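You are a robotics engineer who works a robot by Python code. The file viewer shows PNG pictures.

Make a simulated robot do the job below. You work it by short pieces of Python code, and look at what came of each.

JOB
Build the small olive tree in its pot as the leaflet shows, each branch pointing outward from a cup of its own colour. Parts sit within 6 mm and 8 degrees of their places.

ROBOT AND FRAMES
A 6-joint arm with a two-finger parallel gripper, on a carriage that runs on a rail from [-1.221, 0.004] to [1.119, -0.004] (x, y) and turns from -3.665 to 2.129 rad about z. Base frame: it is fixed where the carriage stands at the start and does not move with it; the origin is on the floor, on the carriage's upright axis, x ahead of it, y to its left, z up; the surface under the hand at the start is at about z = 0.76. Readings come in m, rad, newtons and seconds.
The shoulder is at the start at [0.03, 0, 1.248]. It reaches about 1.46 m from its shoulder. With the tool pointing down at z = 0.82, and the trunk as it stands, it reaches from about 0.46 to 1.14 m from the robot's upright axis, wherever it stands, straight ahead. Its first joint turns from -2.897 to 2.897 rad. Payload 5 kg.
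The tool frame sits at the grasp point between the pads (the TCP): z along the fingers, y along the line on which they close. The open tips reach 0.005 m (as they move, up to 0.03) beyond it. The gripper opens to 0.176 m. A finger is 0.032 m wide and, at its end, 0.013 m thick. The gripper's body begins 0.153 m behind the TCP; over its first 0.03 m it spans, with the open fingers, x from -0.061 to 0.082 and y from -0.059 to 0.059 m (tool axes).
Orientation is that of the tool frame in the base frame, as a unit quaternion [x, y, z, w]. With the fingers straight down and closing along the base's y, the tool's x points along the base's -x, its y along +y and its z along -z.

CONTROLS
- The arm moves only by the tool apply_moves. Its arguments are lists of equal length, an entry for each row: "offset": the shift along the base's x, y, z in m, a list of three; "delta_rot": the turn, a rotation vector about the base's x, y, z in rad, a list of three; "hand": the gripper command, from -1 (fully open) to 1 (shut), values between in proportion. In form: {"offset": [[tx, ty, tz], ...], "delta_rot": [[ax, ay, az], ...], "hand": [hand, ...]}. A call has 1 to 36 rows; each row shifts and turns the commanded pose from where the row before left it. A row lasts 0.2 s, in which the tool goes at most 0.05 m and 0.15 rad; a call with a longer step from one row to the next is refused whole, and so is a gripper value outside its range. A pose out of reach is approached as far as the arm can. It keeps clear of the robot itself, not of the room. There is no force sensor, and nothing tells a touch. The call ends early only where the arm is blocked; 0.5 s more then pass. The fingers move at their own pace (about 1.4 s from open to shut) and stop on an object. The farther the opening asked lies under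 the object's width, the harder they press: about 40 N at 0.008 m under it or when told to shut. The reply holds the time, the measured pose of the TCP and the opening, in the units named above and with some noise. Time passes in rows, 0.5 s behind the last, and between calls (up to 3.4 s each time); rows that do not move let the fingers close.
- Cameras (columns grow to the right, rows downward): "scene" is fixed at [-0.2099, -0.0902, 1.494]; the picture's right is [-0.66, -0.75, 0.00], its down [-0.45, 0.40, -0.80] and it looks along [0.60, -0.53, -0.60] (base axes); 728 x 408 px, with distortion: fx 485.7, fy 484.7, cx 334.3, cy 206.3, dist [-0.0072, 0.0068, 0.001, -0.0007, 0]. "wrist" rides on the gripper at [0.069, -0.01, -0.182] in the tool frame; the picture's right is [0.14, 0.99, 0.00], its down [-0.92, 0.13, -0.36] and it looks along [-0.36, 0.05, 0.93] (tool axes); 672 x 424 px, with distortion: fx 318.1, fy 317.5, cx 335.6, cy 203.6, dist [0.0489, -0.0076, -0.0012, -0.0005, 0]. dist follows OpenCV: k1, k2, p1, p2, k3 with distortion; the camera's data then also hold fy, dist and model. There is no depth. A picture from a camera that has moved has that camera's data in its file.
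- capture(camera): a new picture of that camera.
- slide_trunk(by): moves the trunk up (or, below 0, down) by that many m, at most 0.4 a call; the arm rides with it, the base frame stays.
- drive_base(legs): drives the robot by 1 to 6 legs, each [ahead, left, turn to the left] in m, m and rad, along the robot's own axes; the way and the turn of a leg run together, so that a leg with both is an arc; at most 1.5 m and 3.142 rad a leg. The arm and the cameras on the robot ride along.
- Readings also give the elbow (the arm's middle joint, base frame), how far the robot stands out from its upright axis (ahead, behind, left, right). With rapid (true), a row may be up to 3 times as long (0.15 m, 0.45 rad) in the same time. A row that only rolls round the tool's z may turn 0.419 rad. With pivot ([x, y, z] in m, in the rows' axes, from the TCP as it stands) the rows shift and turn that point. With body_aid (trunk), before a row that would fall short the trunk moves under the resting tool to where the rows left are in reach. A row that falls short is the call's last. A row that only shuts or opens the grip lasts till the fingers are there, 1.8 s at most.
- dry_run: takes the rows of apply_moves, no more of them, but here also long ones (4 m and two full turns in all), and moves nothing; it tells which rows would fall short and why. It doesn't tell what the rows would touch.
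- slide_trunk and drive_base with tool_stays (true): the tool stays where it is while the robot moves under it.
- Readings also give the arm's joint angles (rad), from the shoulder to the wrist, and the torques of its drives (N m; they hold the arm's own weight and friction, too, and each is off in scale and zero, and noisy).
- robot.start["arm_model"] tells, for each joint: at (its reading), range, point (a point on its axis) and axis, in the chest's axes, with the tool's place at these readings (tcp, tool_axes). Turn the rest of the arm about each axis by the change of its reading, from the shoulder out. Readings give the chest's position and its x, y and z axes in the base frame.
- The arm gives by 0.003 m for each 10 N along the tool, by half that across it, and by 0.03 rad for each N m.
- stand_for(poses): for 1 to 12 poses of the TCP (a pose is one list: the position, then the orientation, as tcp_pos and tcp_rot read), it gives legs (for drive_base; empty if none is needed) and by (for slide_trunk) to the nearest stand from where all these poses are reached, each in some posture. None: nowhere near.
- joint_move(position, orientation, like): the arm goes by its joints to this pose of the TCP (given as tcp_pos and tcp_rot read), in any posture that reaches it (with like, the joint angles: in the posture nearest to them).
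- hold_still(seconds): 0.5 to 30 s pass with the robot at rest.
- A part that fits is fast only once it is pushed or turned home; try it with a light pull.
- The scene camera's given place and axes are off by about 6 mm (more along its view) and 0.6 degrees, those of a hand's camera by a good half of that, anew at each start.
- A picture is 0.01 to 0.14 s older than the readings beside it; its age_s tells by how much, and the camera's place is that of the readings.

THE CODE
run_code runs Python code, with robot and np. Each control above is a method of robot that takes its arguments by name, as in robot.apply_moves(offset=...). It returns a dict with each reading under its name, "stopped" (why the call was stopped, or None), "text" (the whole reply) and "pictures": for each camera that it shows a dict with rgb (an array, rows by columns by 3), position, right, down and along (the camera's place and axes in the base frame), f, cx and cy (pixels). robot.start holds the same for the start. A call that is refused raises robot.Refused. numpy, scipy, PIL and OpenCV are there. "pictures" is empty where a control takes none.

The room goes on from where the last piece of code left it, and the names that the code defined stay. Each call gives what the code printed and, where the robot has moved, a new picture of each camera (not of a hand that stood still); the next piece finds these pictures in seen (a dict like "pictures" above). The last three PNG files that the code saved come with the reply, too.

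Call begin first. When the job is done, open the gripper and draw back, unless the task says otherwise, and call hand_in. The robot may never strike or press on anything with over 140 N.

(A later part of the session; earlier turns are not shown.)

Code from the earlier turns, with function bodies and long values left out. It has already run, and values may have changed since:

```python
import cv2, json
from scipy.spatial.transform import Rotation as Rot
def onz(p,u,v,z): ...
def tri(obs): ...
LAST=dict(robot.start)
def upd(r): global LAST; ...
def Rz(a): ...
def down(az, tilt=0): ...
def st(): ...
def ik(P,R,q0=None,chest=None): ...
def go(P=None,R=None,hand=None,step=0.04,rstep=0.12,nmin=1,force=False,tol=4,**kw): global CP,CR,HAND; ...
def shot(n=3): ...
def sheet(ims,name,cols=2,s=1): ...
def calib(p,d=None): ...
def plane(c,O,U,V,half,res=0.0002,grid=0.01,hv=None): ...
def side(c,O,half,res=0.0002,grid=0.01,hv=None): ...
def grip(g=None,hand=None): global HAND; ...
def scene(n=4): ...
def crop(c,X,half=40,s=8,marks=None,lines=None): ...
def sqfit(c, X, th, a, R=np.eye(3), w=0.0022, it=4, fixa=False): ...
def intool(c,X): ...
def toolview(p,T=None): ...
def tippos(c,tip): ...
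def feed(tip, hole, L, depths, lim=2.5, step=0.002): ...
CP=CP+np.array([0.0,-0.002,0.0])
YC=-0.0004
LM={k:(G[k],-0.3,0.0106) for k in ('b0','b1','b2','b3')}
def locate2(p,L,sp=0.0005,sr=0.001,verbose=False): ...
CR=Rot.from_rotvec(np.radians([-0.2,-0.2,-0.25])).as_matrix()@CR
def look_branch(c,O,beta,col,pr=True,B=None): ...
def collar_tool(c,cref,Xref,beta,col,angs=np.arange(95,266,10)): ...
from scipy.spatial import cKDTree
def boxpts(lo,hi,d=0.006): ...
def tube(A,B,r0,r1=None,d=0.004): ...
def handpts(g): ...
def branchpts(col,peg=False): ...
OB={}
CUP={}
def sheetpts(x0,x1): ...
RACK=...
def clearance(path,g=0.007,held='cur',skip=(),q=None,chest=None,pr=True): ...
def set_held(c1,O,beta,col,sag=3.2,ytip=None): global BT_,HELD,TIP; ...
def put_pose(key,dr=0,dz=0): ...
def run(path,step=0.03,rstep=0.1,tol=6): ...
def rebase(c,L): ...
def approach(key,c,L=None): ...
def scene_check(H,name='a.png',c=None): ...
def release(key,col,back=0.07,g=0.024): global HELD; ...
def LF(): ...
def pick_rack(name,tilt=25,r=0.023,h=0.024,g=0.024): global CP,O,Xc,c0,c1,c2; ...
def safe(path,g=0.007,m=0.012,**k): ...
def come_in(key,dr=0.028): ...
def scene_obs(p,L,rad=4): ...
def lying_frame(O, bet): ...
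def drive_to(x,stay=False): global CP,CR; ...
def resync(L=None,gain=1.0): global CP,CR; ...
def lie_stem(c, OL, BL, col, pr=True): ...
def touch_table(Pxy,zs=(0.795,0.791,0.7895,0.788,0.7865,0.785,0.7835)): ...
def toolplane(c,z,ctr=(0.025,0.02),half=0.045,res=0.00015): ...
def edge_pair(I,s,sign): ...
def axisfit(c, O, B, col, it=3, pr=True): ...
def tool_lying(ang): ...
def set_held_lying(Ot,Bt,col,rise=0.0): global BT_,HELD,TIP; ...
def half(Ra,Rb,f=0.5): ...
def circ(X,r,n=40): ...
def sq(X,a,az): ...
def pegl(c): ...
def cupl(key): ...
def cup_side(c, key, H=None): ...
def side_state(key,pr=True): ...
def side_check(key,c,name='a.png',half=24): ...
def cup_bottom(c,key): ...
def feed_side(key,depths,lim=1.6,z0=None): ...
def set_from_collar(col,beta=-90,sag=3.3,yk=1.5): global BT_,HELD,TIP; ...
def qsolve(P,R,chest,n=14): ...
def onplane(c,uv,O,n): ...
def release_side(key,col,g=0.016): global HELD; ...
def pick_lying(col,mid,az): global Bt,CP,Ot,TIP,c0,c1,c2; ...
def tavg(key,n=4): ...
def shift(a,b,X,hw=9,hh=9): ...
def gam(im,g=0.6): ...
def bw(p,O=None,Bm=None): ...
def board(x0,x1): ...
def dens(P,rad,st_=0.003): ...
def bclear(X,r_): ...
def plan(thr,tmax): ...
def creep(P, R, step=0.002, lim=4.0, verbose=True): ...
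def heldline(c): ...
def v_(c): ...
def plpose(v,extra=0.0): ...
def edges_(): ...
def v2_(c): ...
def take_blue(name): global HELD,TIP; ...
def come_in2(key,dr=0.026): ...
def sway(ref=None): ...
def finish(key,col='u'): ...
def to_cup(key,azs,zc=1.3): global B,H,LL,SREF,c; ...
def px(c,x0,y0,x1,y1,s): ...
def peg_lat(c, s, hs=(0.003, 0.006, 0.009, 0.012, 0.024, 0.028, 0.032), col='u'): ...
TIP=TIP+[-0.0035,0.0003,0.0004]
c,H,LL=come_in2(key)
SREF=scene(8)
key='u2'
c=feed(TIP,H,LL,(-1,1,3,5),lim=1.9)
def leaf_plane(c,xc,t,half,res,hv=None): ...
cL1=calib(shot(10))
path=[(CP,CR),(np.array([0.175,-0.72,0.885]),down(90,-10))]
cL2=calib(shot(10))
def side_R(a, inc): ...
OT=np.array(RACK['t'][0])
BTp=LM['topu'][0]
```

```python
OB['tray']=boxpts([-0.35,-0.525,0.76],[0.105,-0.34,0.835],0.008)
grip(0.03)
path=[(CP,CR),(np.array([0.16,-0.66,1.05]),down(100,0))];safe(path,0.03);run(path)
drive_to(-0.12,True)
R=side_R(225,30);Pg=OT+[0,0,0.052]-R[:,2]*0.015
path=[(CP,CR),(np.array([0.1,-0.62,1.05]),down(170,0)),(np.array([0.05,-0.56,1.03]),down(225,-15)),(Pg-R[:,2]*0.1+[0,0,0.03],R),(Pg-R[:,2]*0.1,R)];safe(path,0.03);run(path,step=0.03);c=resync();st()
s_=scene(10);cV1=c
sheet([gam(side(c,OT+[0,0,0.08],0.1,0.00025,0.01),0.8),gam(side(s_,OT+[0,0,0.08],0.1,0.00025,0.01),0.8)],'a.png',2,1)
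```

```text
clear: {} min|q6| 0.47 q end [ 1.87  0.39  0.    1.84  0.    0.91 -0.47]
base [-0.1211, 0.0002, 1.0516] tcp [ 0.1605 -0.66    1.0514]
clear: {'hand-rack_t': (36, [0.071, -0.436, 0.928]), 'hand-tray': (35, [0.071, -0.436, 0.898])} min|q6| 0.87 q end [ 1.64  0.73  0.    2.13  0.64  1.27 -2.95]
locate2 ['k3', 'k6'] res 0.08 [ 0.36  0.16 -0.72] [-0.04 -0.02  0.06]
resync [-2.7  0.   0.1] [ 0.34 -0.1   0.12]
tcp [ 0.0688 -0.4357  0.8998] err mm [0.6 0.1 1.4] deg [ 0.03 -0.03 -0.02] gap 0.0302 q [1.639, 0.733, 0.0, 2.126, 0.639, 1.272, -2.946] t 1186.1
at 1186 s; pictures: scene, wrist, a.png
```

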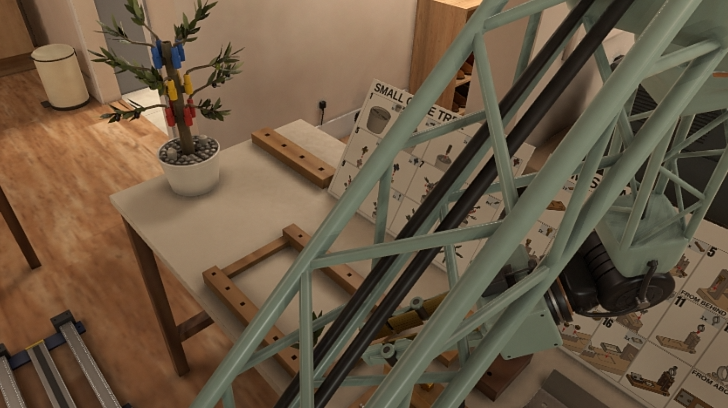

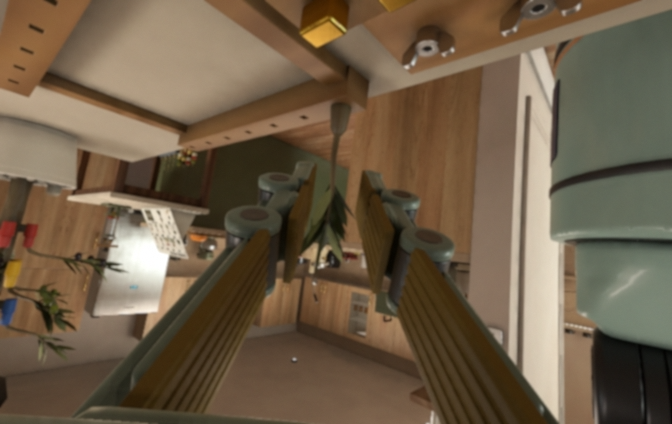

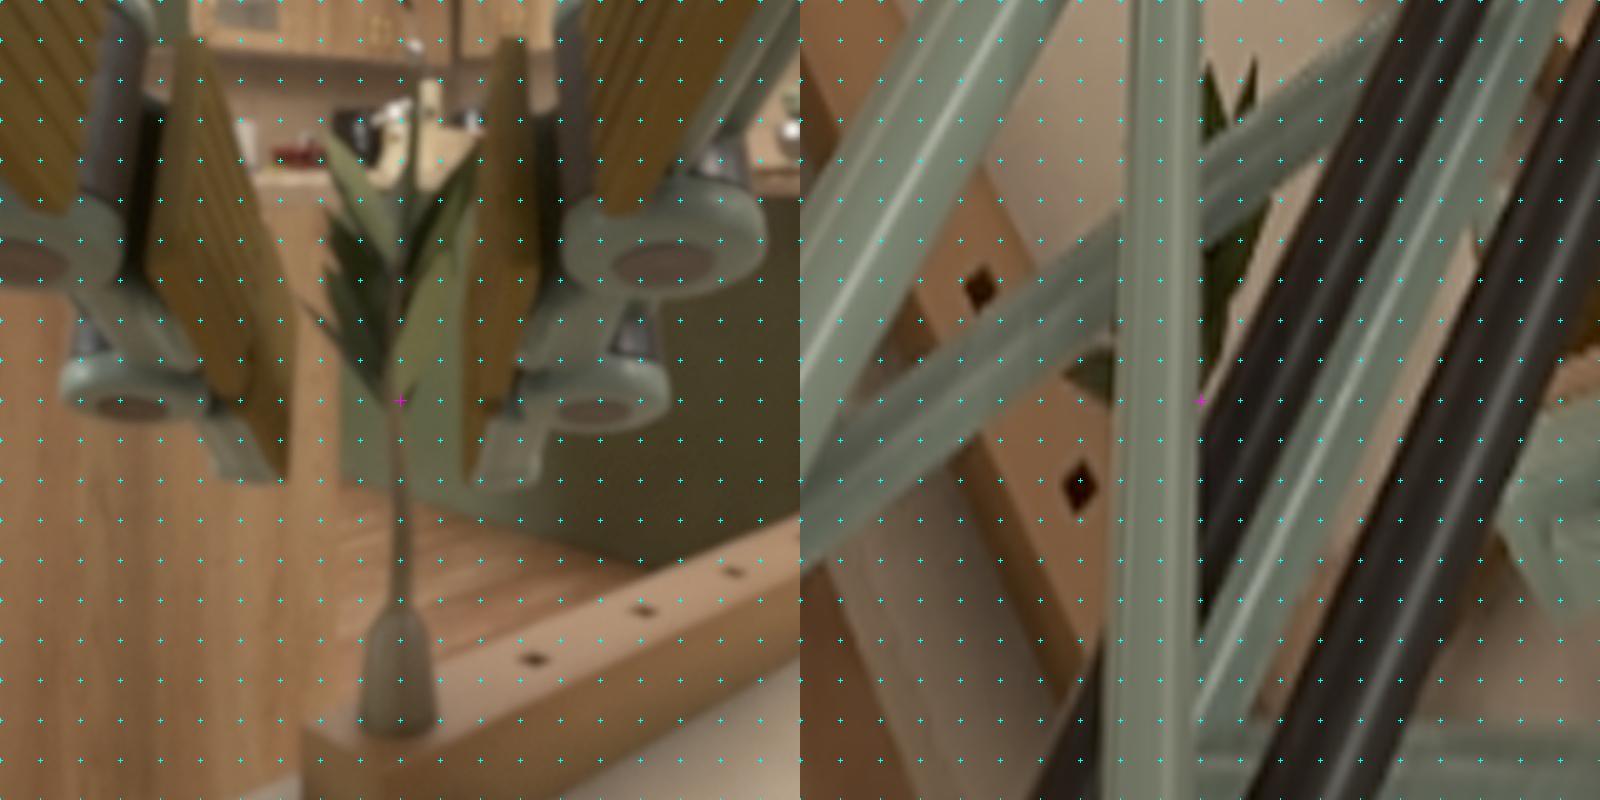

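```python
grip(0.02)
R=side_R(225,30);Pg=OT+[0,0,0.0535]-R[:,2]*0.014-R[:,1]*YC
clearance([(CP,CR),(Pg,R),(Pg+[0,0,0.04],R)],0.02,skip=('rack_t',))
go(Pg-R[:,2]*0.035,R,step=0.015,tol=6);c=locate2(shot(4),LF(),verbose=True);print((c['T'][0]-CP)*1000);cV2=c
lat=R[:,1]
sheet([gam(plane(c,OT+[0,0,0.04],lat,np.array([0,0,1.]),0.05,0.000125,0.005),0.8)],'a.png',1,1);print(lat)
```

```text
clear: {'hand-tray': (1, [0.133, -0.374, 0.849]), 'KIN': (-1000, [1.54, 0.71, 0.0, 2.27, 0.76, 1.16, -3.02]), 'hand-rack': (32, [0.133, -0.374, 0.849])} min|q6| 1.11 q end [ 1.54  0.71  0.    2.27  0.76  1.16 -3.02]
Traceback (most recent call last):
  File "code177", line 4, in <module>
    go(Pg-R[:,2]*0.035,R,step=0.015,tol=6);c=locate2(shot(4),LF(),verbose=True);print((c['T'][0]-CP)*1000);cV2=c
    ~~^^^^^^^^^^^^^^^^^^^^^^^^^^^^^^^^^^^^
  File "code7", line 19, in go
    if not ok and not force: raise RuntimeError('path check: '+why)
                             ^^^^^^^^^^^^^^^^^^^^^^^^^^^^^^^^^^^^^^
RuntimeError: path check: limit [ 1.5735  0.7613  0.      2.2223  0.7281  1.1623 -3.0204]
at 1187 s; pictures: scene, wrist
```

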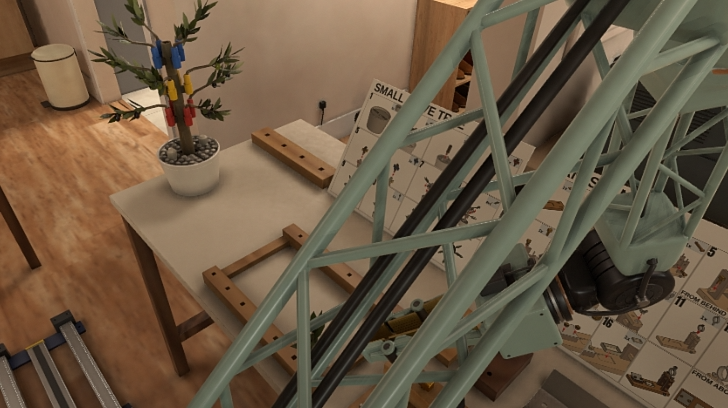

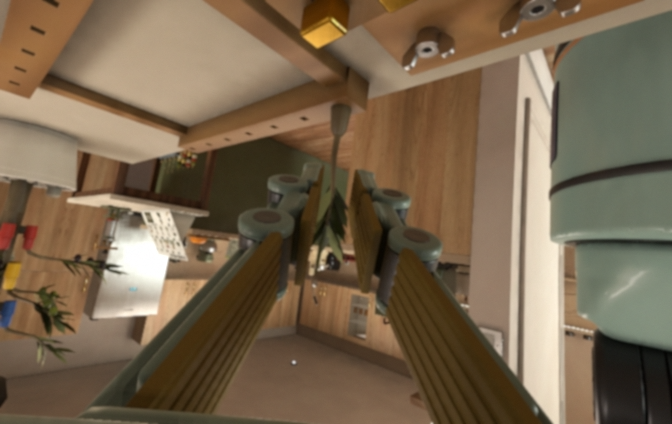

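```python
for bx in (-0.25,-0.35,-0.45):
    for a_,inc in ((225,30),(225,35)):
        R_=side_R(a_,inc);print(bx,a_,inc,ik(OT+[0,0,0.0535]-R_[:,2]*0.014,R_,[1.2,0.7,0,2.0,0.9,1.2,-2.7],[bx,0,1.05])[0].round(2))
c=cV1
a=cv2.resize(np.uint8(np.clip(SREF['rgb'],0,255))[335:408,370:490],None,fx=7,fy=7,interpolation=cv2.INTER_CUBIC);b=cv2.resize(np.uint8(np.clip(c['rgb'],0,255))[0:128,270:480],None,fx=4,fy=4,interpolation=cv2.INTER_CUBIC)[:511]
sheet([gam(a,0.8),gam(b,0.8)],'a.png',2,1)
```

```text
-0.25 225 30 [ 1.32  0.79  0.    2.23  0.98  1.12 -3.02]
-0.25 225 35 [ 1.29  0.74  0.    2.25  0.98  1.04 -2.98]
-0.35 225 30 [ 1.16  0.8   0.    2.15  1.1   1.12 -2.95]
-0.35 225 35 [ 1.14  0.76  0.    2.17  1.09  1.05 -2.91]
-0.45 225 30 [ 1.03  0.82  0.    2.05  1.19  1.13 -2.85]
-0.45 225 35 [ 1.    0.78  0.    2.06  1.17  1.05 -2.81]
at 1187 s; pictures: a.png
```

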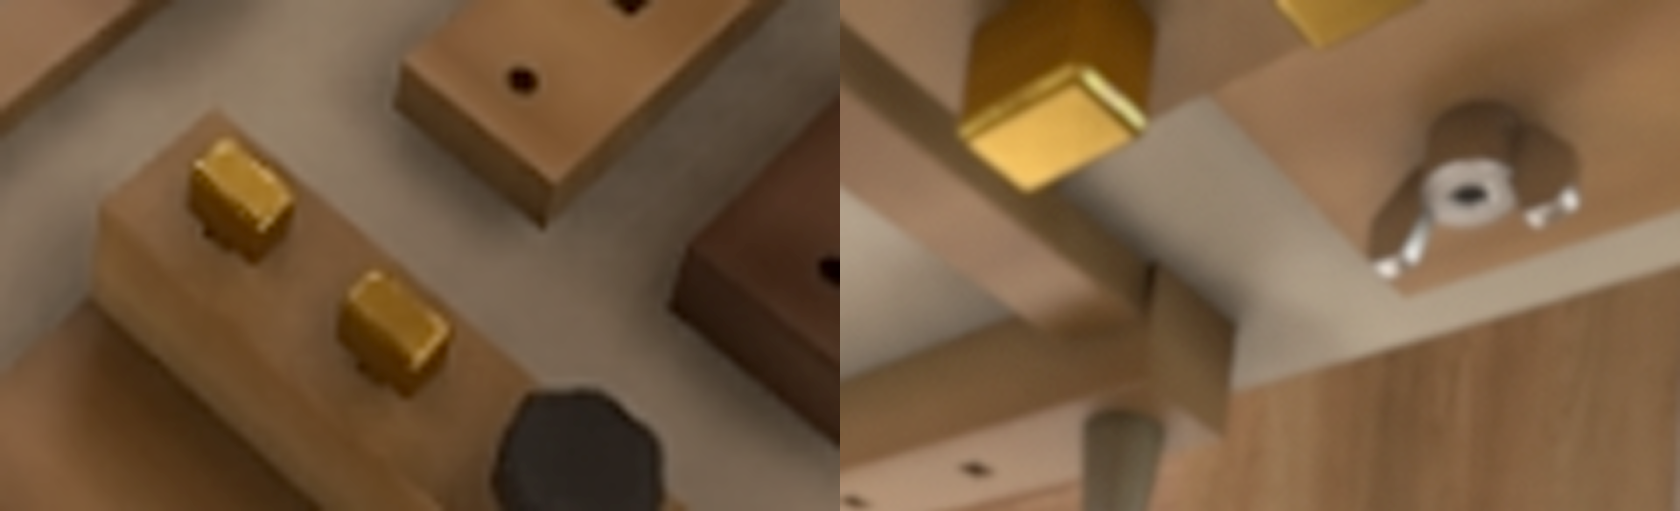

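```python
X,e=tri([(SREF,404.1,360.2),(cV1,322.8,32)]);print(X,np.round(e,1))
print('nut B',onz(SREF,426,379.5,X[2]),'black knob',onz(SREF,452.5,399.5,X[2]),'wing',onz(cV1,427,48,0.79),onz(cV1,427,48,0.80))
# other sides
for a_,inc in ((45,30),(45,35),(50,35),(315,45),(300,40),(215,35),(200,35)):
    R_=side_R(a_,inc);P_=OT+[0,0,0.0535]-R_[:,2]*0.014
    for bx in (-0.5,-0.35,-0.2,0.0,0.2):
        qs=[q.round(2).tolist() for q in qsolve(P_,R_,[bx,0,1.05],8) if q[3]<2.5]
        if qs: print(a_,inc,bx,qs)
```

```text
[ 0.0525 -0.4796  0.8195] [[ 0.1  0.5]
 [-1.2  0.8]]
nut B [ 0.0076 -0.4792  0.8195] black knob [-0.0402 -0.4826  0.8195] wing [ 0.0338 -0.4046  0.79  ] [ 0.027  -0.4173  0.8   ]
45 30 -0.5 [[0.18, 0.95, 0.0, 1.64, -0.81, 1.4, 2.69], [0.18, 0.95, 0.0, 1.64, 2.33, -1.4, -0.45]]
45 30 -0.35 [[0.22, 0.83, 0.0, 2.01, -0.9, 1.22, 2.88], [0.22, 0.83, 0.0, 2.01, 2.25, -1.22, -0.26]]
45 30 -0.2 [[0.28, 0.77, 0.0, 2.34, 2.09, -1.06, -0.03]]
45 35 -0.5 [[0.2, 0.91, 0.0, 1.67, -0.78, 1.33, 2.66], [0.2, 0.91, 0.0, 1.67, 2.36, -1.33, -0.48]]
45 35 -0.35 [[0.24, 0.79, 0.0, 2.03, -0.88, 1.14, 2.85], [0.24, 0.79, 0.0, 2.03, 2.26, -1.14, -0.3]]
45 35 -0.2 [[0.31, 0.72, 0.0, 2.36, 2.08, -0.99, -0.07]]
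50 35 -0.5 [[0.18, 0.89, 0.0, 1.73, -0.84, 1.27, 2.67], [0.18, 0.89, 0.0, 1.73, 2.3, -1.27, -0.48]]
50 35 -0.35 [[0.23, 0.78, 0.0, 2.08, -0.95, 1.11, 2.86], [0.23, 0.78, 0.0, 2.08, 2.19, -1.11, -0.28]]
50 35 -0.2 [[0.29, 0.72, 0.0, 2.4, 1.99, -0.97, -0.02]]
315 45 0.2 [[1.41, 0.64, 0.0, 2.34, 2.59, -0.92, -0.12]]
300 40 -0.5 [[0.67, 1.02, 0.0, 1.3, 0.28, 1.66, -2.87]]
300 40 0.2 [[1.5, 0.7, 0.0, 2.23, 2.75, -1.07, -0.1]]
215 35 -0.5 [[0.95, 0.77, 0.0, 2.11, 1.4, 0.98, -2.83], [0.95, 0.77, 0.0, 2.11, -1.74, -0.98, 0.32]]
215 35 -0.35 [[1.16, 0.74, 0.0, 2.27, -1.86, -0.99, 0.16]]
215 35 0.0 [[1.8, 0.72, 0.0, 2.35, -2.44, -1.01, 0.06]]
215 35 0.2 [[2.12, 0.75, 0.0, 2.18, -2.77, -1.15, 0.09]]
200 35 -0.5 [[0.93, 0.74, 0.0, 2.27, -1.37, -0.93, 0.16]]
200 35 -0.35 [[1.17, 0.71, 0.0, 2.43, -1.52, -0.96, -0.01]]
200 35 0.0 [[1.9, 0.71, 0.0, 2.46, -2.23, -0.94, -0.03]]
200 35 0.2 [[2.23, 0.74, 0.0, 2.26, -2.62, -1.09, 0.09]]
at 1187 s; pictures: none, as the robot has not moved
```

```python
OB['tray']=np.vstack([boxpts([-0.35,-0.525,0.76],[0.1,-0.455,0.822],0.006),boxpts([-0.35,-0.455,0.76],[0.1,-0.34,0.805],0.006)])
R=side_R(225,33)
go(CP+[-0.01,-0.01,0.05],R,step=0.02,tol=6);drive_to(-0.45,True);c=resync();st()
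Pg=OT+[0,0,0.054]-R[:,2]*0.015-R[:,1]*YC
path=[(CP,CR),(Pg-R[:,2]*0.09,R),(Pg-R[:,2]*0.035,R)];safe(path+[(Pg,R),(Pg+[0,0,0.04],R)],0.02,skip=('rack_t',),m=0.018)
run(path,step=0.015);c=locate2(shot(4),LF(),verbose=True);print((c['T'][0]-CP)*1000);cV2=c
lat=R[:,1];s_=scene(8)
sheet([gam(plane(c,OT+[0,0,0.04],lat,np.array([0,0,1.]),0.05,0.000125,0.005),0.8),gam(side(s_,OT+[0,0,0.06],0.1,0.00025,0.01),0.8)],'a.png',2,1);print(lat)
```

```text
base [-0.4526, 0.0008, 1.0497] tcp [ 0.0574 -0.4465  0.9498]
locate2 ['k6'] res 0.03 [-0.33  0.16 -0.25] [0.   0.02 0.01]
resync [-1.2  0.1 -1.1] [0.08 0.05 0.04]
tcp [ 0.0574 -0.4465  0.9498] err mm [ 1.2 -0.1  1.1] deg [-0.08 -0.05 -0.04] gap 0.0202 q [1.157, 0.681, 0.0, 1.974, 0.977, 1.218, -2.66] t 1194.7
clear: {'hand-tray': (31, [0.132, -0.374, 0.851]), 'hand-rack': (33, [0.132, -0.374, 0.851])} min|q6| 1.08 q end [ 1.01  0.74  0.    2.05  1.15  1.11 -2.76]
locate2 ['k6'] res 0.02 [-0.17 -0.05 -0.39] [-0.    0.01  0.  ]
[ 0.7949  1.1228 -1.1978]
[-0.7071  0.7071  0.    ]
at 1197 s; pictures: scene, wrist, a.png
```

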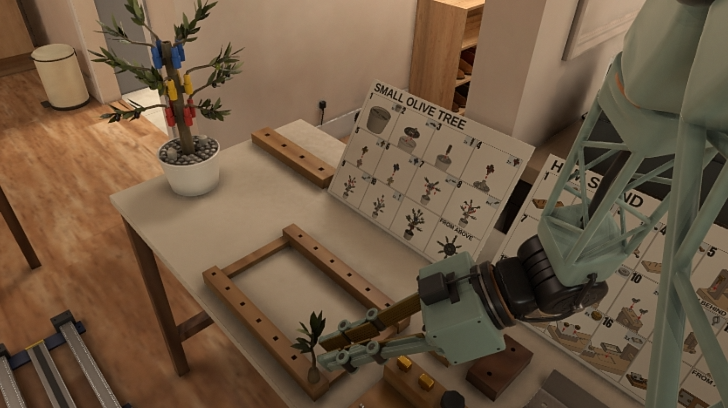

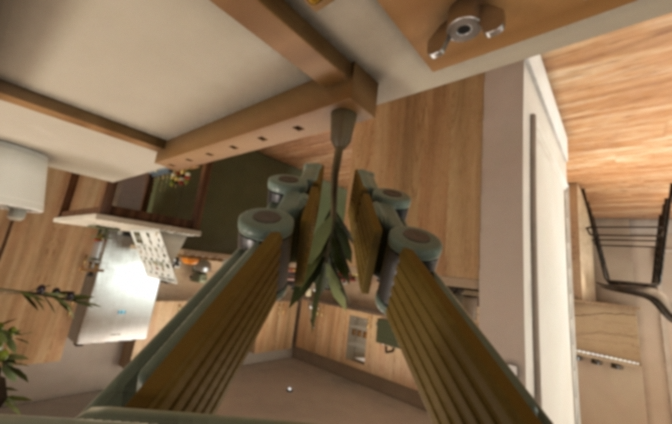

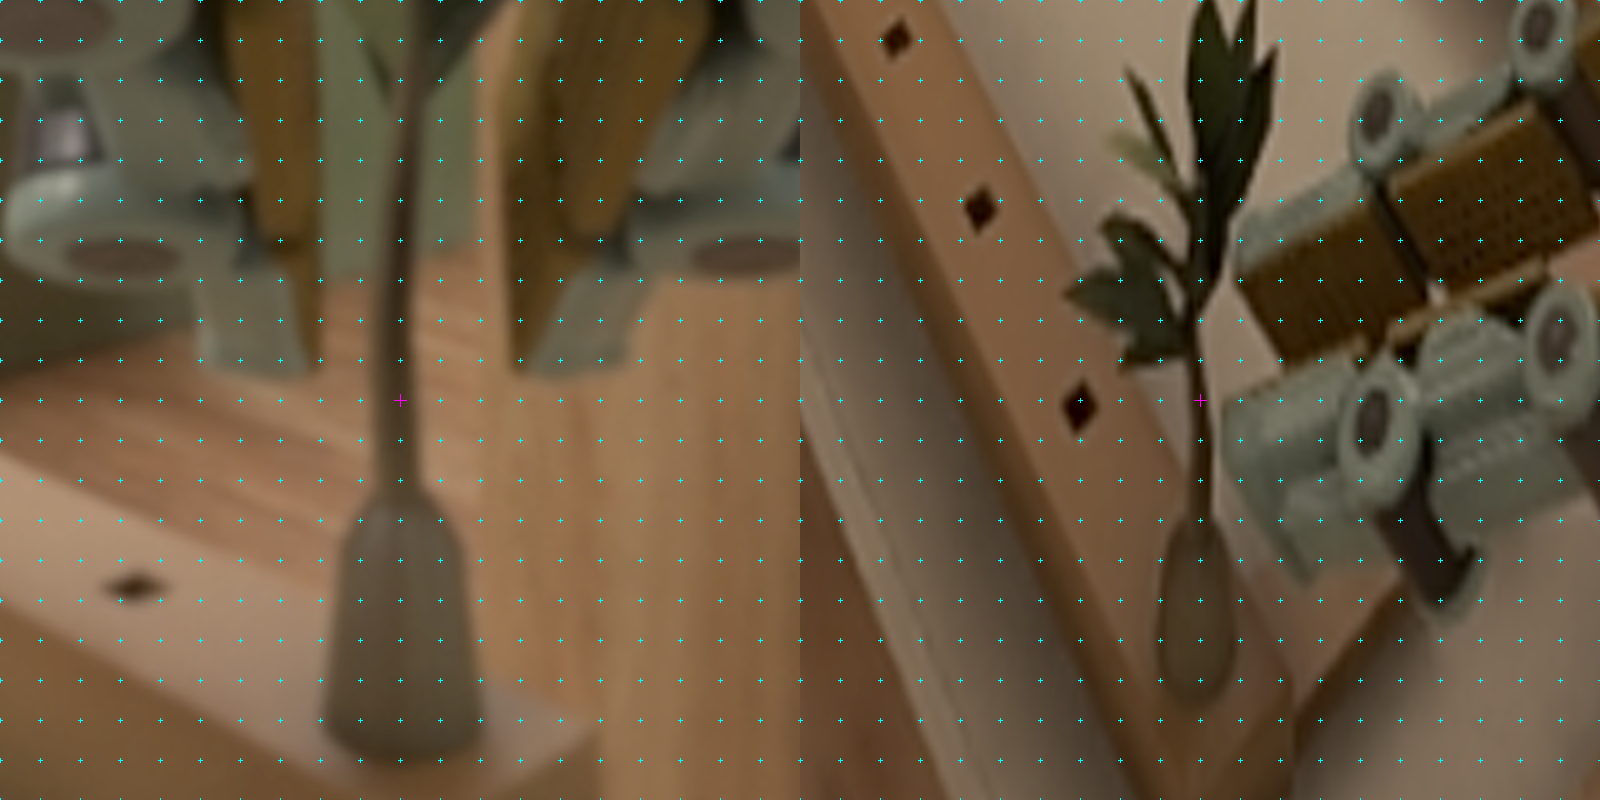

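```python
R=Rot.from_rotvec(np.radians(1.2)*np.array([-0.7071,-0.7071,0])).as_matrix()@side_R(225,33)
Gp=OT+[0,0,0.054]+lat*(-0.0004);Pg=Gp-R[:,2]*0.013-R[:,1]*YC
off=c['T'][0]-CP
go(Pg-off*0.7-R[:,2]*0.01,R,step=0.008,tol=6);go(Pg-off*0.7,R,step=0.005,tol=6)
def gm(c): return gam(plane(c,OT+[0,0,0.03],lat,np.array([0,0,1.]),0.04,0.000125,0.005),0.8)
c0=locate2(shot(4),LF(),verbose=True);print(intool(c0,Gp)*1000)
sheet([gm(c0)],'a.png',1,1)
```

```text
locate2 ['k6'] res 0.03 [-0.42  0.09 -0.7 ] [0.   0.01 0.  ]
[-0.081   0.3084 11.7485]
at 1199 s; pictures: scene, wrist, a.png
```

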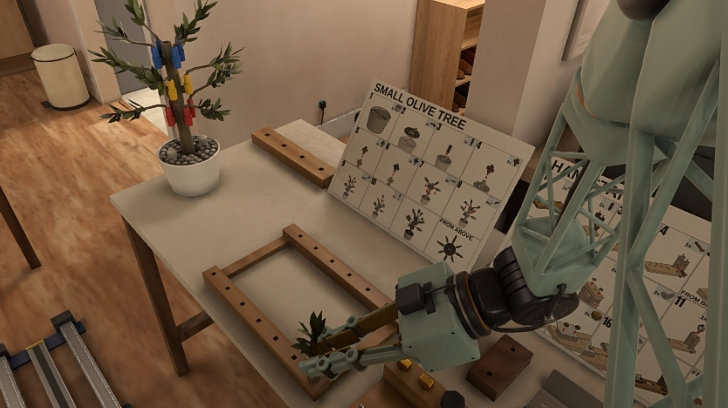

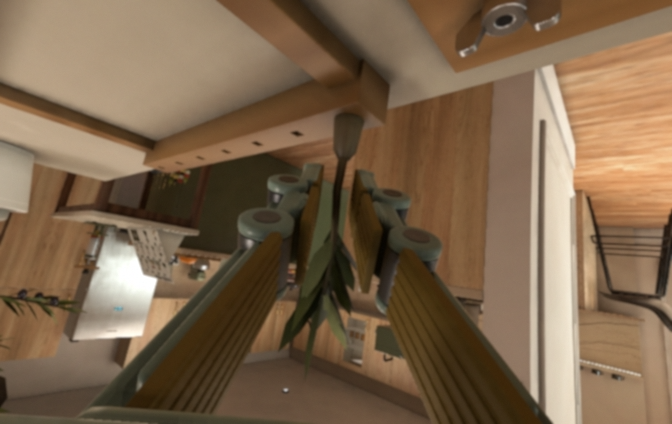

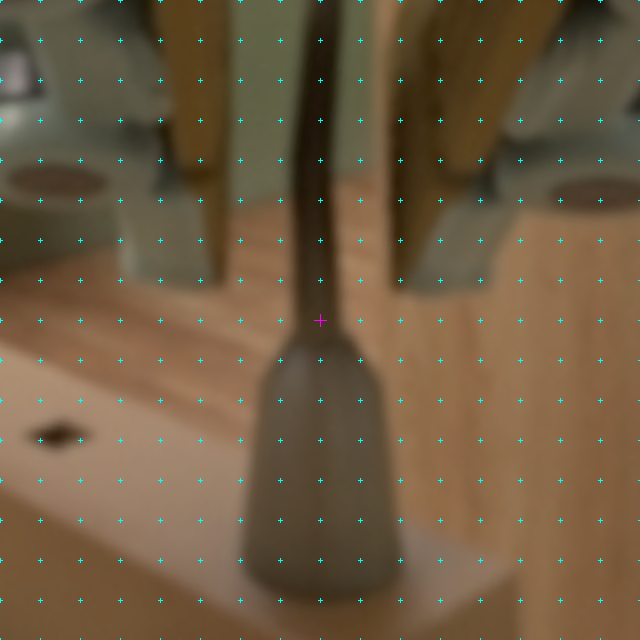

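```python
go(CP+lat*0.0007,tol=6);c0=locate2(shot(4),LF(),verbose=True);print(intool(c0,Gp)*1000)
grip(0.011);grip(hand=1.0);upd(robot.hold_still(seconds=0.5));print('gap',LAST['finger_gap']);c1=locate2(shot(5),LF(),verbose=True);s1=scene(8)
for dz in (0.005,0.007,0.008,0.008,0.008):
    go(CP+[0,0,dz],step=0.002,tol=6);c=locate2(shot(2),LF());print(((c['T'][0]-CP)*1000).round(1),LAST['finger_gap'])
c2=locate2(shot(5),LF(),verbose=True);s2=scene(8)
Ot=intool(c1,OT);Bt=c1['T'][1].T
def gt(c): return gam(plane(toolview(c),Ot+Bt[:,2]*0.005,Bt@lat,Bt[:,2],0.04,0.000125,0.005),0.8)
sheet([gt(c1),gt(c2),gam(side(s2,c2['T'][0]+c2['T'][1]@Ot+[0,0,0.005],0.04,0.000125,0.005),0.8)],'a.png',3,1);print(Ot*1000)
```

```text
locate2 ['k6'] res 0.05 [-0.75  0.23 -1.2 ] [0.   0.02 0.  ]
[ 0.2533 -0.4576 12.2963]
gap 0.0069
locate2 ['k6'] res 0.05 [-0.6   0.12 -1.22] [0.   0.02 0.  ]
[ 0.8  0.6 -0.8] 0.0069
[ 1.4  0.7 -1.1] 0.0069
[ 2.1  1.2 -0.6] 0.0069
[ 1.3  1.  -1. ] 0.0069
[ 1.4  1.1 -0.2] 0.0069
locate2 ['k5', 'k6'] res 0.17 [-0.07  0.22 -0.67] [ 0.   -0.01  0.07]
[45.4142  1.3193 41.8367]
at 1208 s; pictures: scene, wrist, a.png
```

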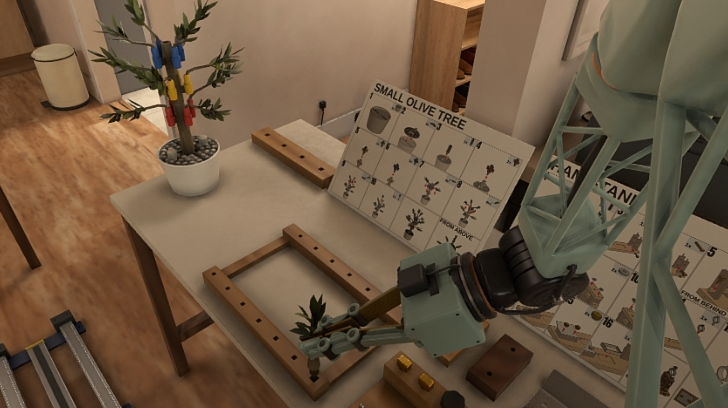

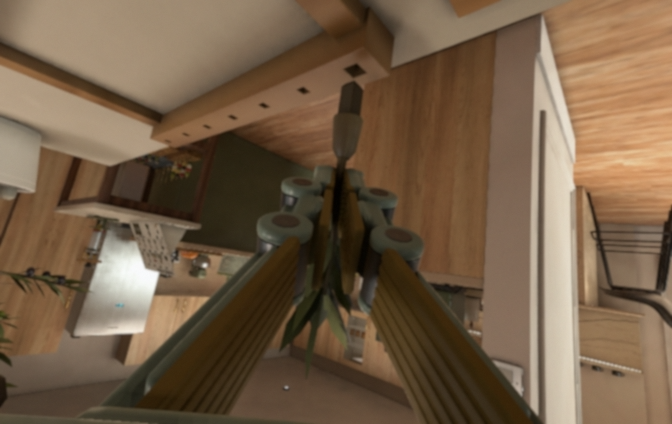

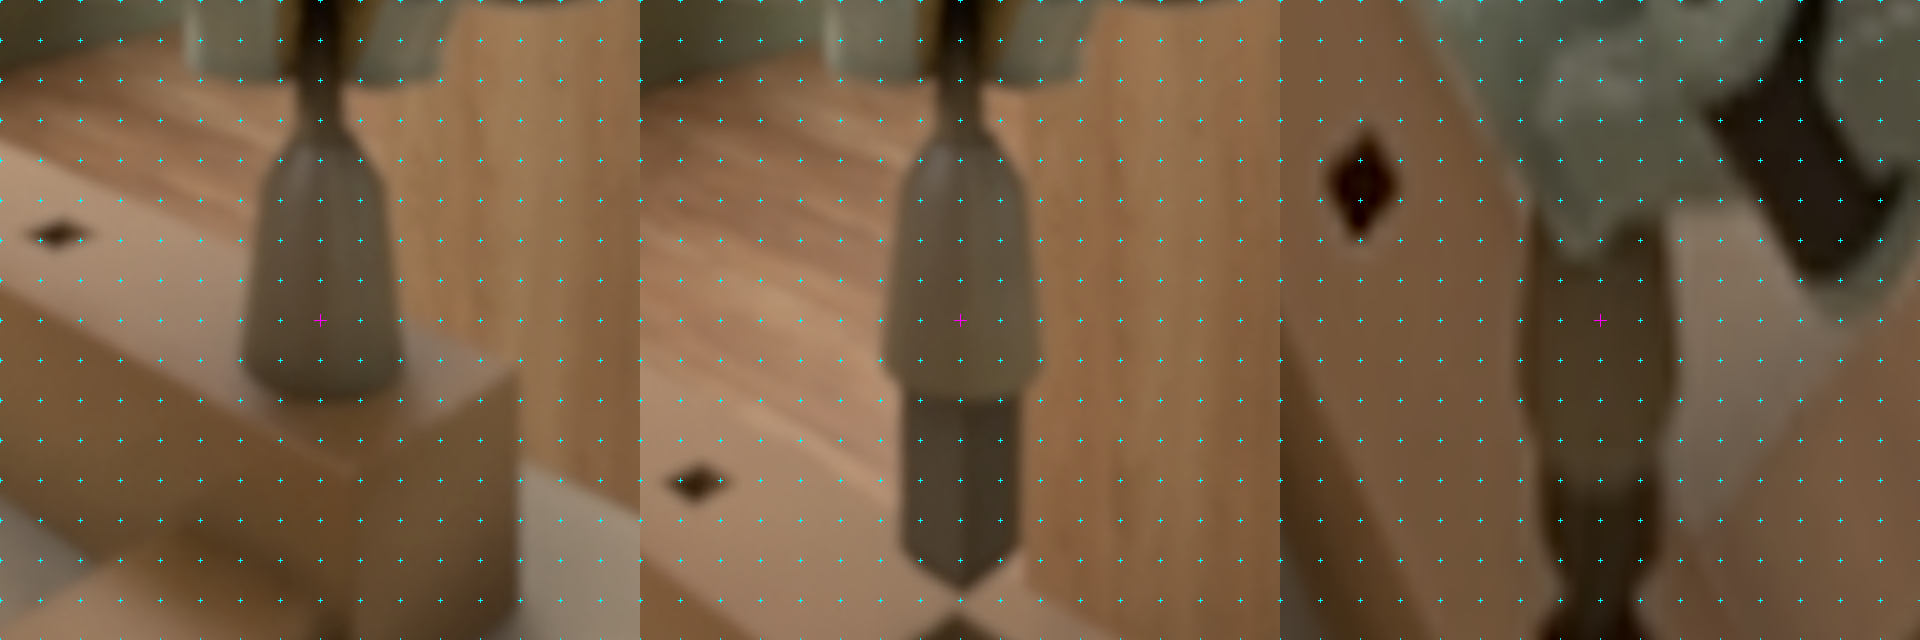

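```python
print(sqfit(c2,OT,0,0.0107,w=0.002))
BT_=Bt.copy();TIP=Ot+Bt@lat*0.0001-Bt[:,2]*0.0245
HELD=TIP+(np.vstack([branchpts('t'),tube([0,0,-.0245],[0,0,0],.0075),tube([0,0,0],[0,0,.024],.0098)])+[0,0,.0245])@BT_.T;OB.pop('rack_t')
CUP['topu']=(BTp.copy(),5.5);key='topu'
path=[(CP,CR),(CP+[-0.01,-0.03,0.11],CR),(CP+[0.33-0.01,-0.03,0.11],CR)];clearance(path[:2],0.007)
X=np.vstack([path[1][0]+handpts(0.007)@CR.T,path[1][0]+HELD@CR.T]);print(min(cKDTree(v).query(X+[dx,0,0])[0].min() for v in OB.values() for dx in np.linspace(0,0.33,12)))
run(path[:2],step=0.02);drive_to(-0.12);st()
Pf,Rf=put_pose(key,0,0.004);print(Pf,Rf[:,2])
path=[(CP,CR),(np.array([0.52,-0.58,1.2]),Rf)];safe(path,0.007);run(path,step=0.03)
for bx in (0.25,0.33,0.42,0.5):
    q=ik(Pf,Rf,[1.27,0.57,0,1.63,0.88,1.72,-2.39],[bx,0,1.05])[0];print(bx);clearance([(Pf+[0,0,0.08],Rf),(Pf,Rf),put_pose(key,0,-0.025),(put_pose(key,0,-0.025)[0]-Rf[:,2]*0.1,Rf)],0.018,q=q,chest=[bx,0,1.05],held=None)
```

```text
(array([ 0.1411, -0.3652,  0.7888]), np.float64(-0.22373431684033424), np.float64(0.01147375263144856), np.float64(0.0001018089655041174))
clear: {'held-rack': (26, [0.131, -0.377, 0.9]), 'held-tray': (33, [0.131, -0.377, 0.9])} min|q6| 1.11 q end [ 1.05  0.61  0.    1.99  1.06  1.2  -2.6 ]
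0.10691437867962793
base [-0.1148, 0.0003, 1.0513] tcp [ 0.4604 -0.4048  0.9967]
tcp [ 0.4604 -0.4048  0.9967] err mm [0. 0. 0.] deg [0. 0. 0.] gap 0.0069 q [1.051, 0.611, 0.0, 1.986, 1.061, 1.204, -2.601] t 1211.9
[ 0.7924 -0.5221  1.2196] [ 0.5401  0.6396 -0.5471]
clear: {} min|q6| 1.22 q end [ 1.08  0.69  0.    1.28  0.89  1.64 -2.14]
0.25
clear: {'hand-br_u3': (19, [0.777, -0.54, 1.206]), 'hand-br_u2': (18, [0.792, -0.522, 1.191]), 'hand-tree': (31, [0.792, -0.522, 1.191]), 'hand-br_u1': (32, [0.792, -0.522, 1.191]), 'hand-br_u0': (32, [0.792, -0.522, 1.191])} min|q6| 1.60 q end [ 1.24  0.58  0.    1.39  0.82  1.75 -2.23]
0.33
clear: {'hand-br_u3': (19, [0.777, -0.54, 1.206]), 'hand-br_u2': (18, [0.792, -0.522, 1.191]), 'hand-tree': (31, [0.792, -0.522, 1.191]), 'hand-br_u1': (32, [0.792, -0.522, 1.191]), 'hand-br_u0': (32, [0.792, -0.522, 1.191])} min|q6| 1.63 q end [ 1.33  0.55  0.    1.45  0.77  1.79 -2.31]
0.42
clear: {'hand-br_u3': (19, [0.777, -0.54, 1.206]), 'hand-br_u2': (18, [0.792, -0.522, 1.191]), 'hand-tree': (31, [0.792, -0.522, 1.191]), 'hand-br_u1': (32, [0.792, -0.522, 1.191]), 'hand-br_u0': (32, [0.792, -0.522, 1.191])} min|q6| 1.68 q end [ 1.44  0.52  0.    1.5   0.7   1.84 -2.4 ]
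0.5
clear: {'hand-br_u3': (19, [0.777, -0.54, 1.206]), 'hand-br_u2': (18, [0.792, -0.522, 1.191]), 'hand-tree': (31, [0.792, -0.522, 1.191]), 'hand-br_u1': (32, [0.792, -0.522, 1.191]), 'hand-br_u0': (32, [0.792, -0.522, 1.191])} min|q6| 1.72 q end [ 1.54  0.51  0.    1.52  0.63  1.89 -2.48]
at 1215 s; pictures: scene, wrist
```

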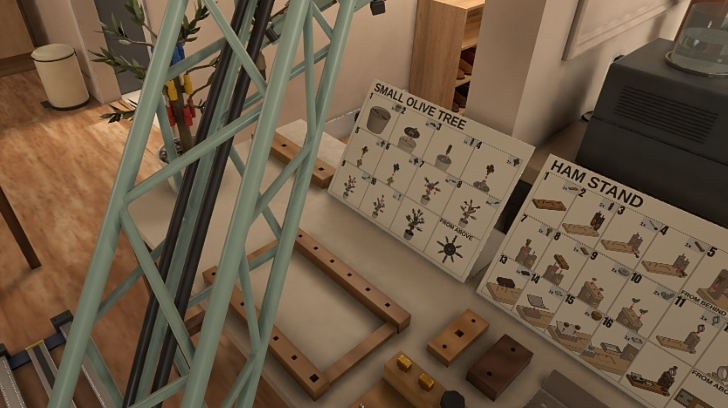

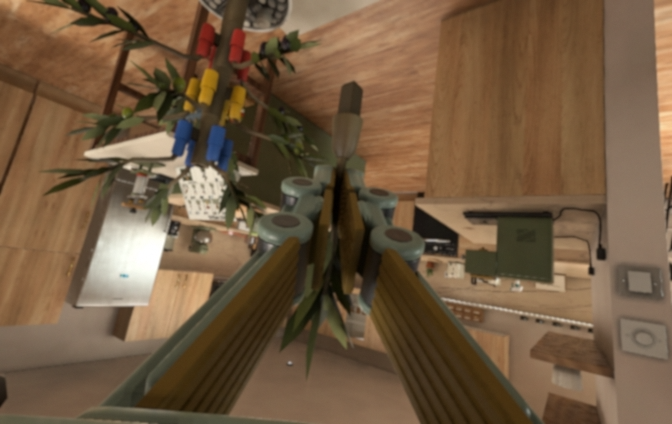

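```python
Pw=Pf+[0,0,0.03]-np.array([0.64,0.77,0])*0.13+[0,0,0.03]
path=[(CP,CR),(np.array([0.56,-0.6,1.27]),Rf),(Pw,Rf)];safe(path,0.007);run(path,step=0.03)
print(ik(Pw,Rf,None,[0.36,0,1.05])[0].round(2));drive_to(0.36,True);st()
path=[(CP,CR),(Pf+[0,0,0.035]-np.array([0.64,0.77,0])*0.02,Rf),(Pf+[0,0,0.012],Rf)];safe(path,0.007,m=0.009);run(path,step=0.015);st()
def topl(c):
    T=tippos(c,TIP);Bw=c['T'][1]@BT_;sq=np.array([[1,1,0],[-1,1,0],[-1,-1,0],[1,-1,0],[1,1,0]])
    return [(T+sq*0.0052@Bw.T,(0,255,0)),(T+Bw[:,2]*0.0245+circ([0,0,0],0.0098)@Bw.T,(0,255,0)),(BTp+sq*0.0054@Rz(5.5).T,(0,255,255))]
def top_check(c):
    s_=scene(8);sheet([np.rot90(crop(c,BTp+[0,0,0.015],45,8,lines=topl(c)),2).copy(),side(s_,BTp+[0,0,0.015],0.036,0.0001,0.005)],'a.png',2,1);return s_
c=locate2(shot(4),{'topu':LM['topu']},verbose=True);print((tippos(c,TIP)-BTp)*1000);SREF=top_check(c)
```

```text
clear: {} min|q6| 1.66 q end [ 0.94  1.01  0.    0.43  1.    1.84 -1.62]
[ 1.41  0.57  0.    1.34  0.74  1.91 -2.3 ]
base [0.3621, -0.0005, 1.0506] tcp [ 0.7134 -0.621   1.2805]
tcp [ 0.7134 -0.621   1.2805] err mm [0. 0. 0.] deg [0. 0. 0.] gap 0.0069 q [1.405, 0.565, 0.0, 1.342, 0.744, 1.906, -2.3] t 1228.1
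clear: {'held-br_u3': (24, [0.792, -0.522, 1.232]), 'held-br_u2': (24, [0.792, -0.522, 1.232]), 'held-tree': (17, [0.792, -0.522, 1.232]), 'held-br_u1': (24, [0.792, -0.522, 1.232]), 'held-br_u0': (24, [0.792, -0.522, 1.232])} min|q6| 1.70 q end [ 1.28  0.47  0.    1.62  0.78  1.7  -2.35]
tcp [ 0.7921 -0.5214  1.2299] err mm [-0.3  0.7 -1.7] deg [0.03 0.03 0.09] gap 0.0069 q [1.281, 0.475, 0.0, 1.616, 0.785, 1.695, -2.347] t 1231.7
locate2 ['topu'] res 0.03 [0.14 0.66 1.08] [ 0.01 -0.    0.  ]
[-0.3185  0.4457 15.0762]
at 1232 s; pictures: scene, wrist, a.png
```

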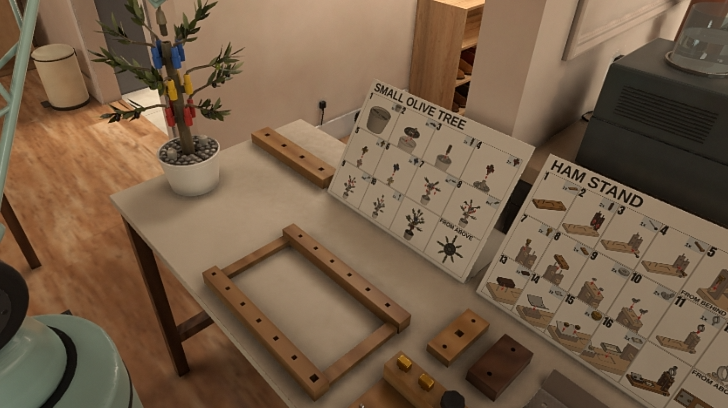

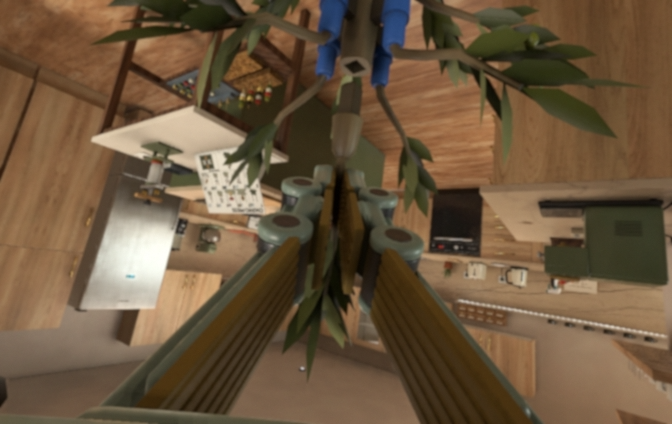

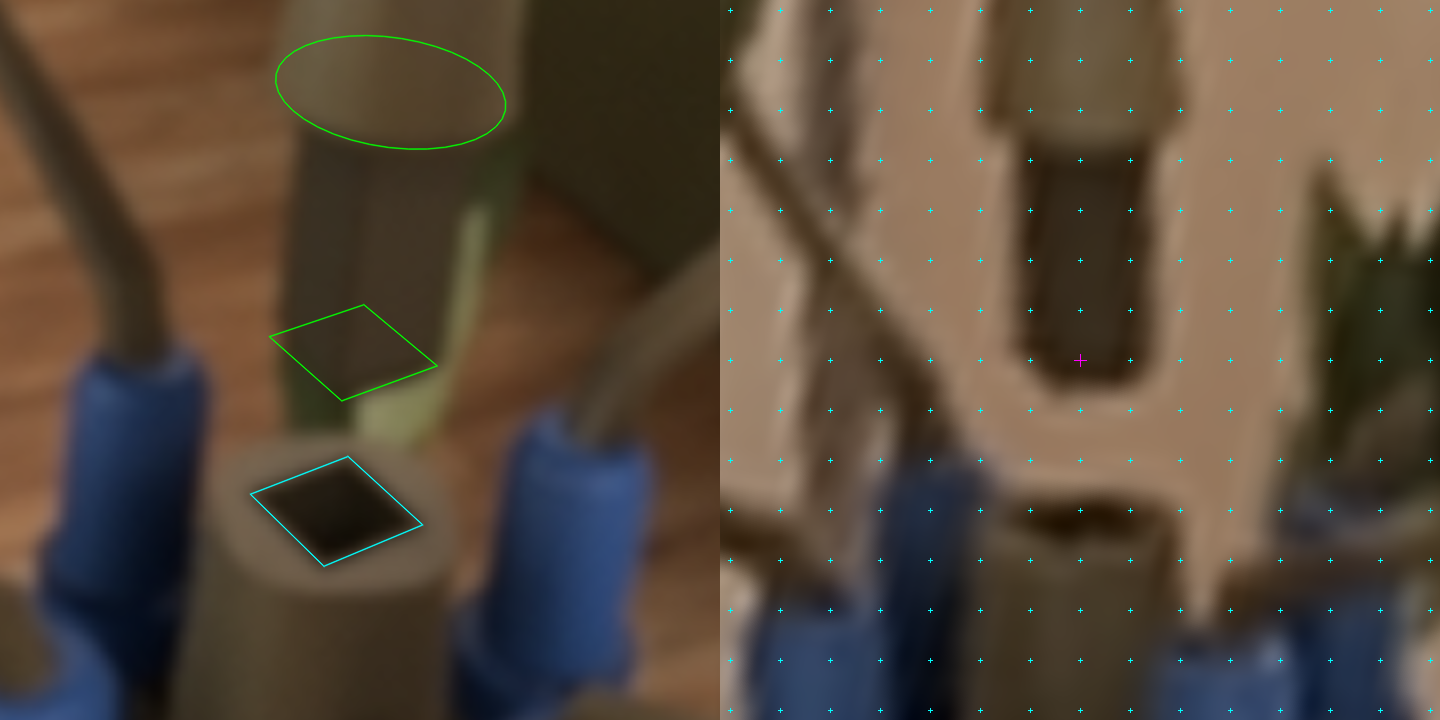

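```python
TIP=TIP+c['T'][1].T@(np.array([0.77,-0.64,0])*0.0006+np.array([-0.64,-0.77,0])*0.0009);L1={'topu':LM['topu']}
print((tippos(c,TIP)-BTp)*1000)
go(CP+np.array([0.64,0.77,0])*0.0009+[0,0,-0.0105],step=0.003,tol=6)
c=locate2(shot(4),L1,verbose=True);print((tippos(c,TIP)-BTp)*1000);s_=top_check(c)
```

```text
[-0.4325 -0.6313 15.0762]
locate2: none
[ 0.0374 -1.4824  4.5874]
at 1233 s; pictures: scene, wrist, a.png
```

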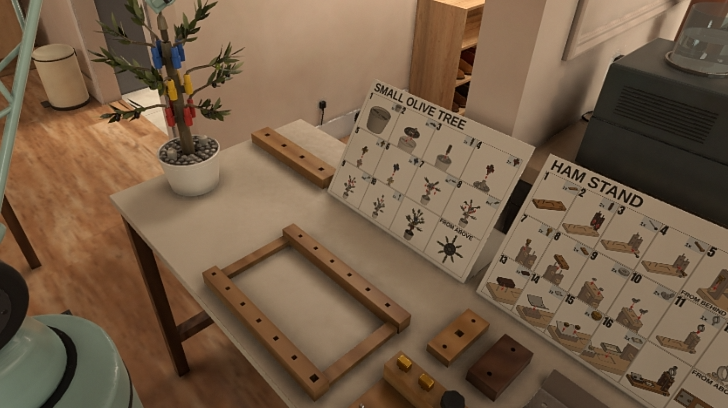

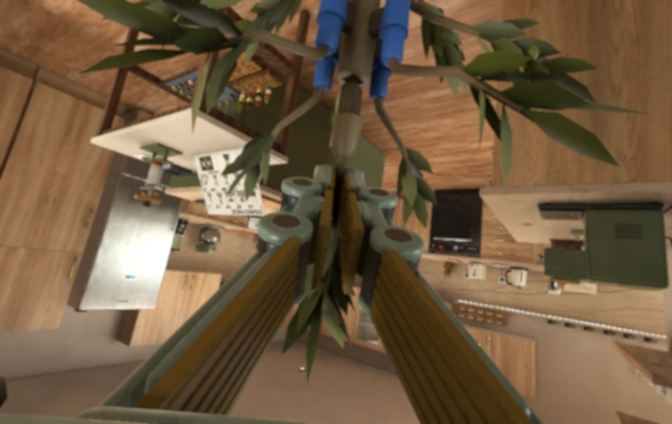

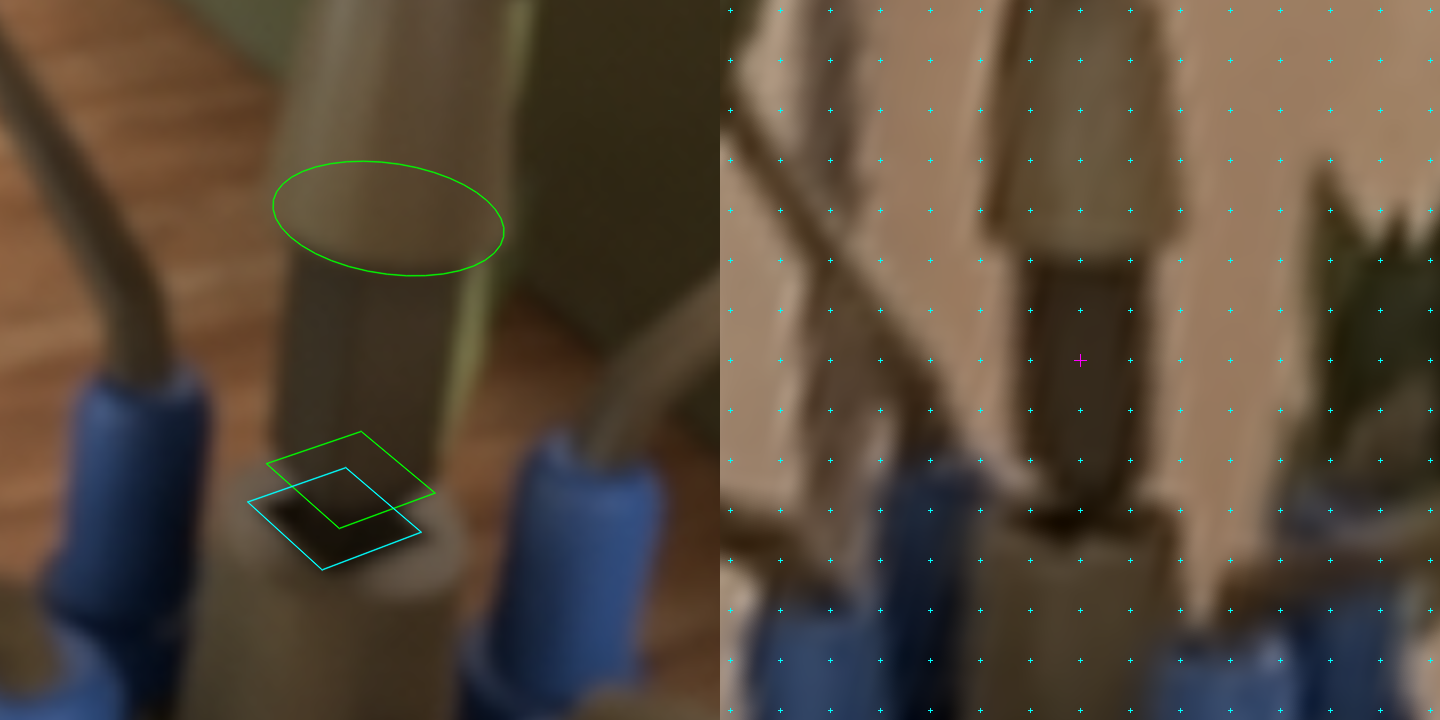

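```python
go(CP+np.array([0.64,0.77,0])*0.0008-np.array([0.77,-0.64,0])*0.0004+[0,0,-0.0015],step=0.002,tol=6)
c=calib(shot(4));print((tippos(c,TIP)-BTp)*1000);s_=top_check(c)
```

```text
[ 0.0197 -0.45    2.7881]
at 1233 s; pictures: scene, wrist, a.png
```

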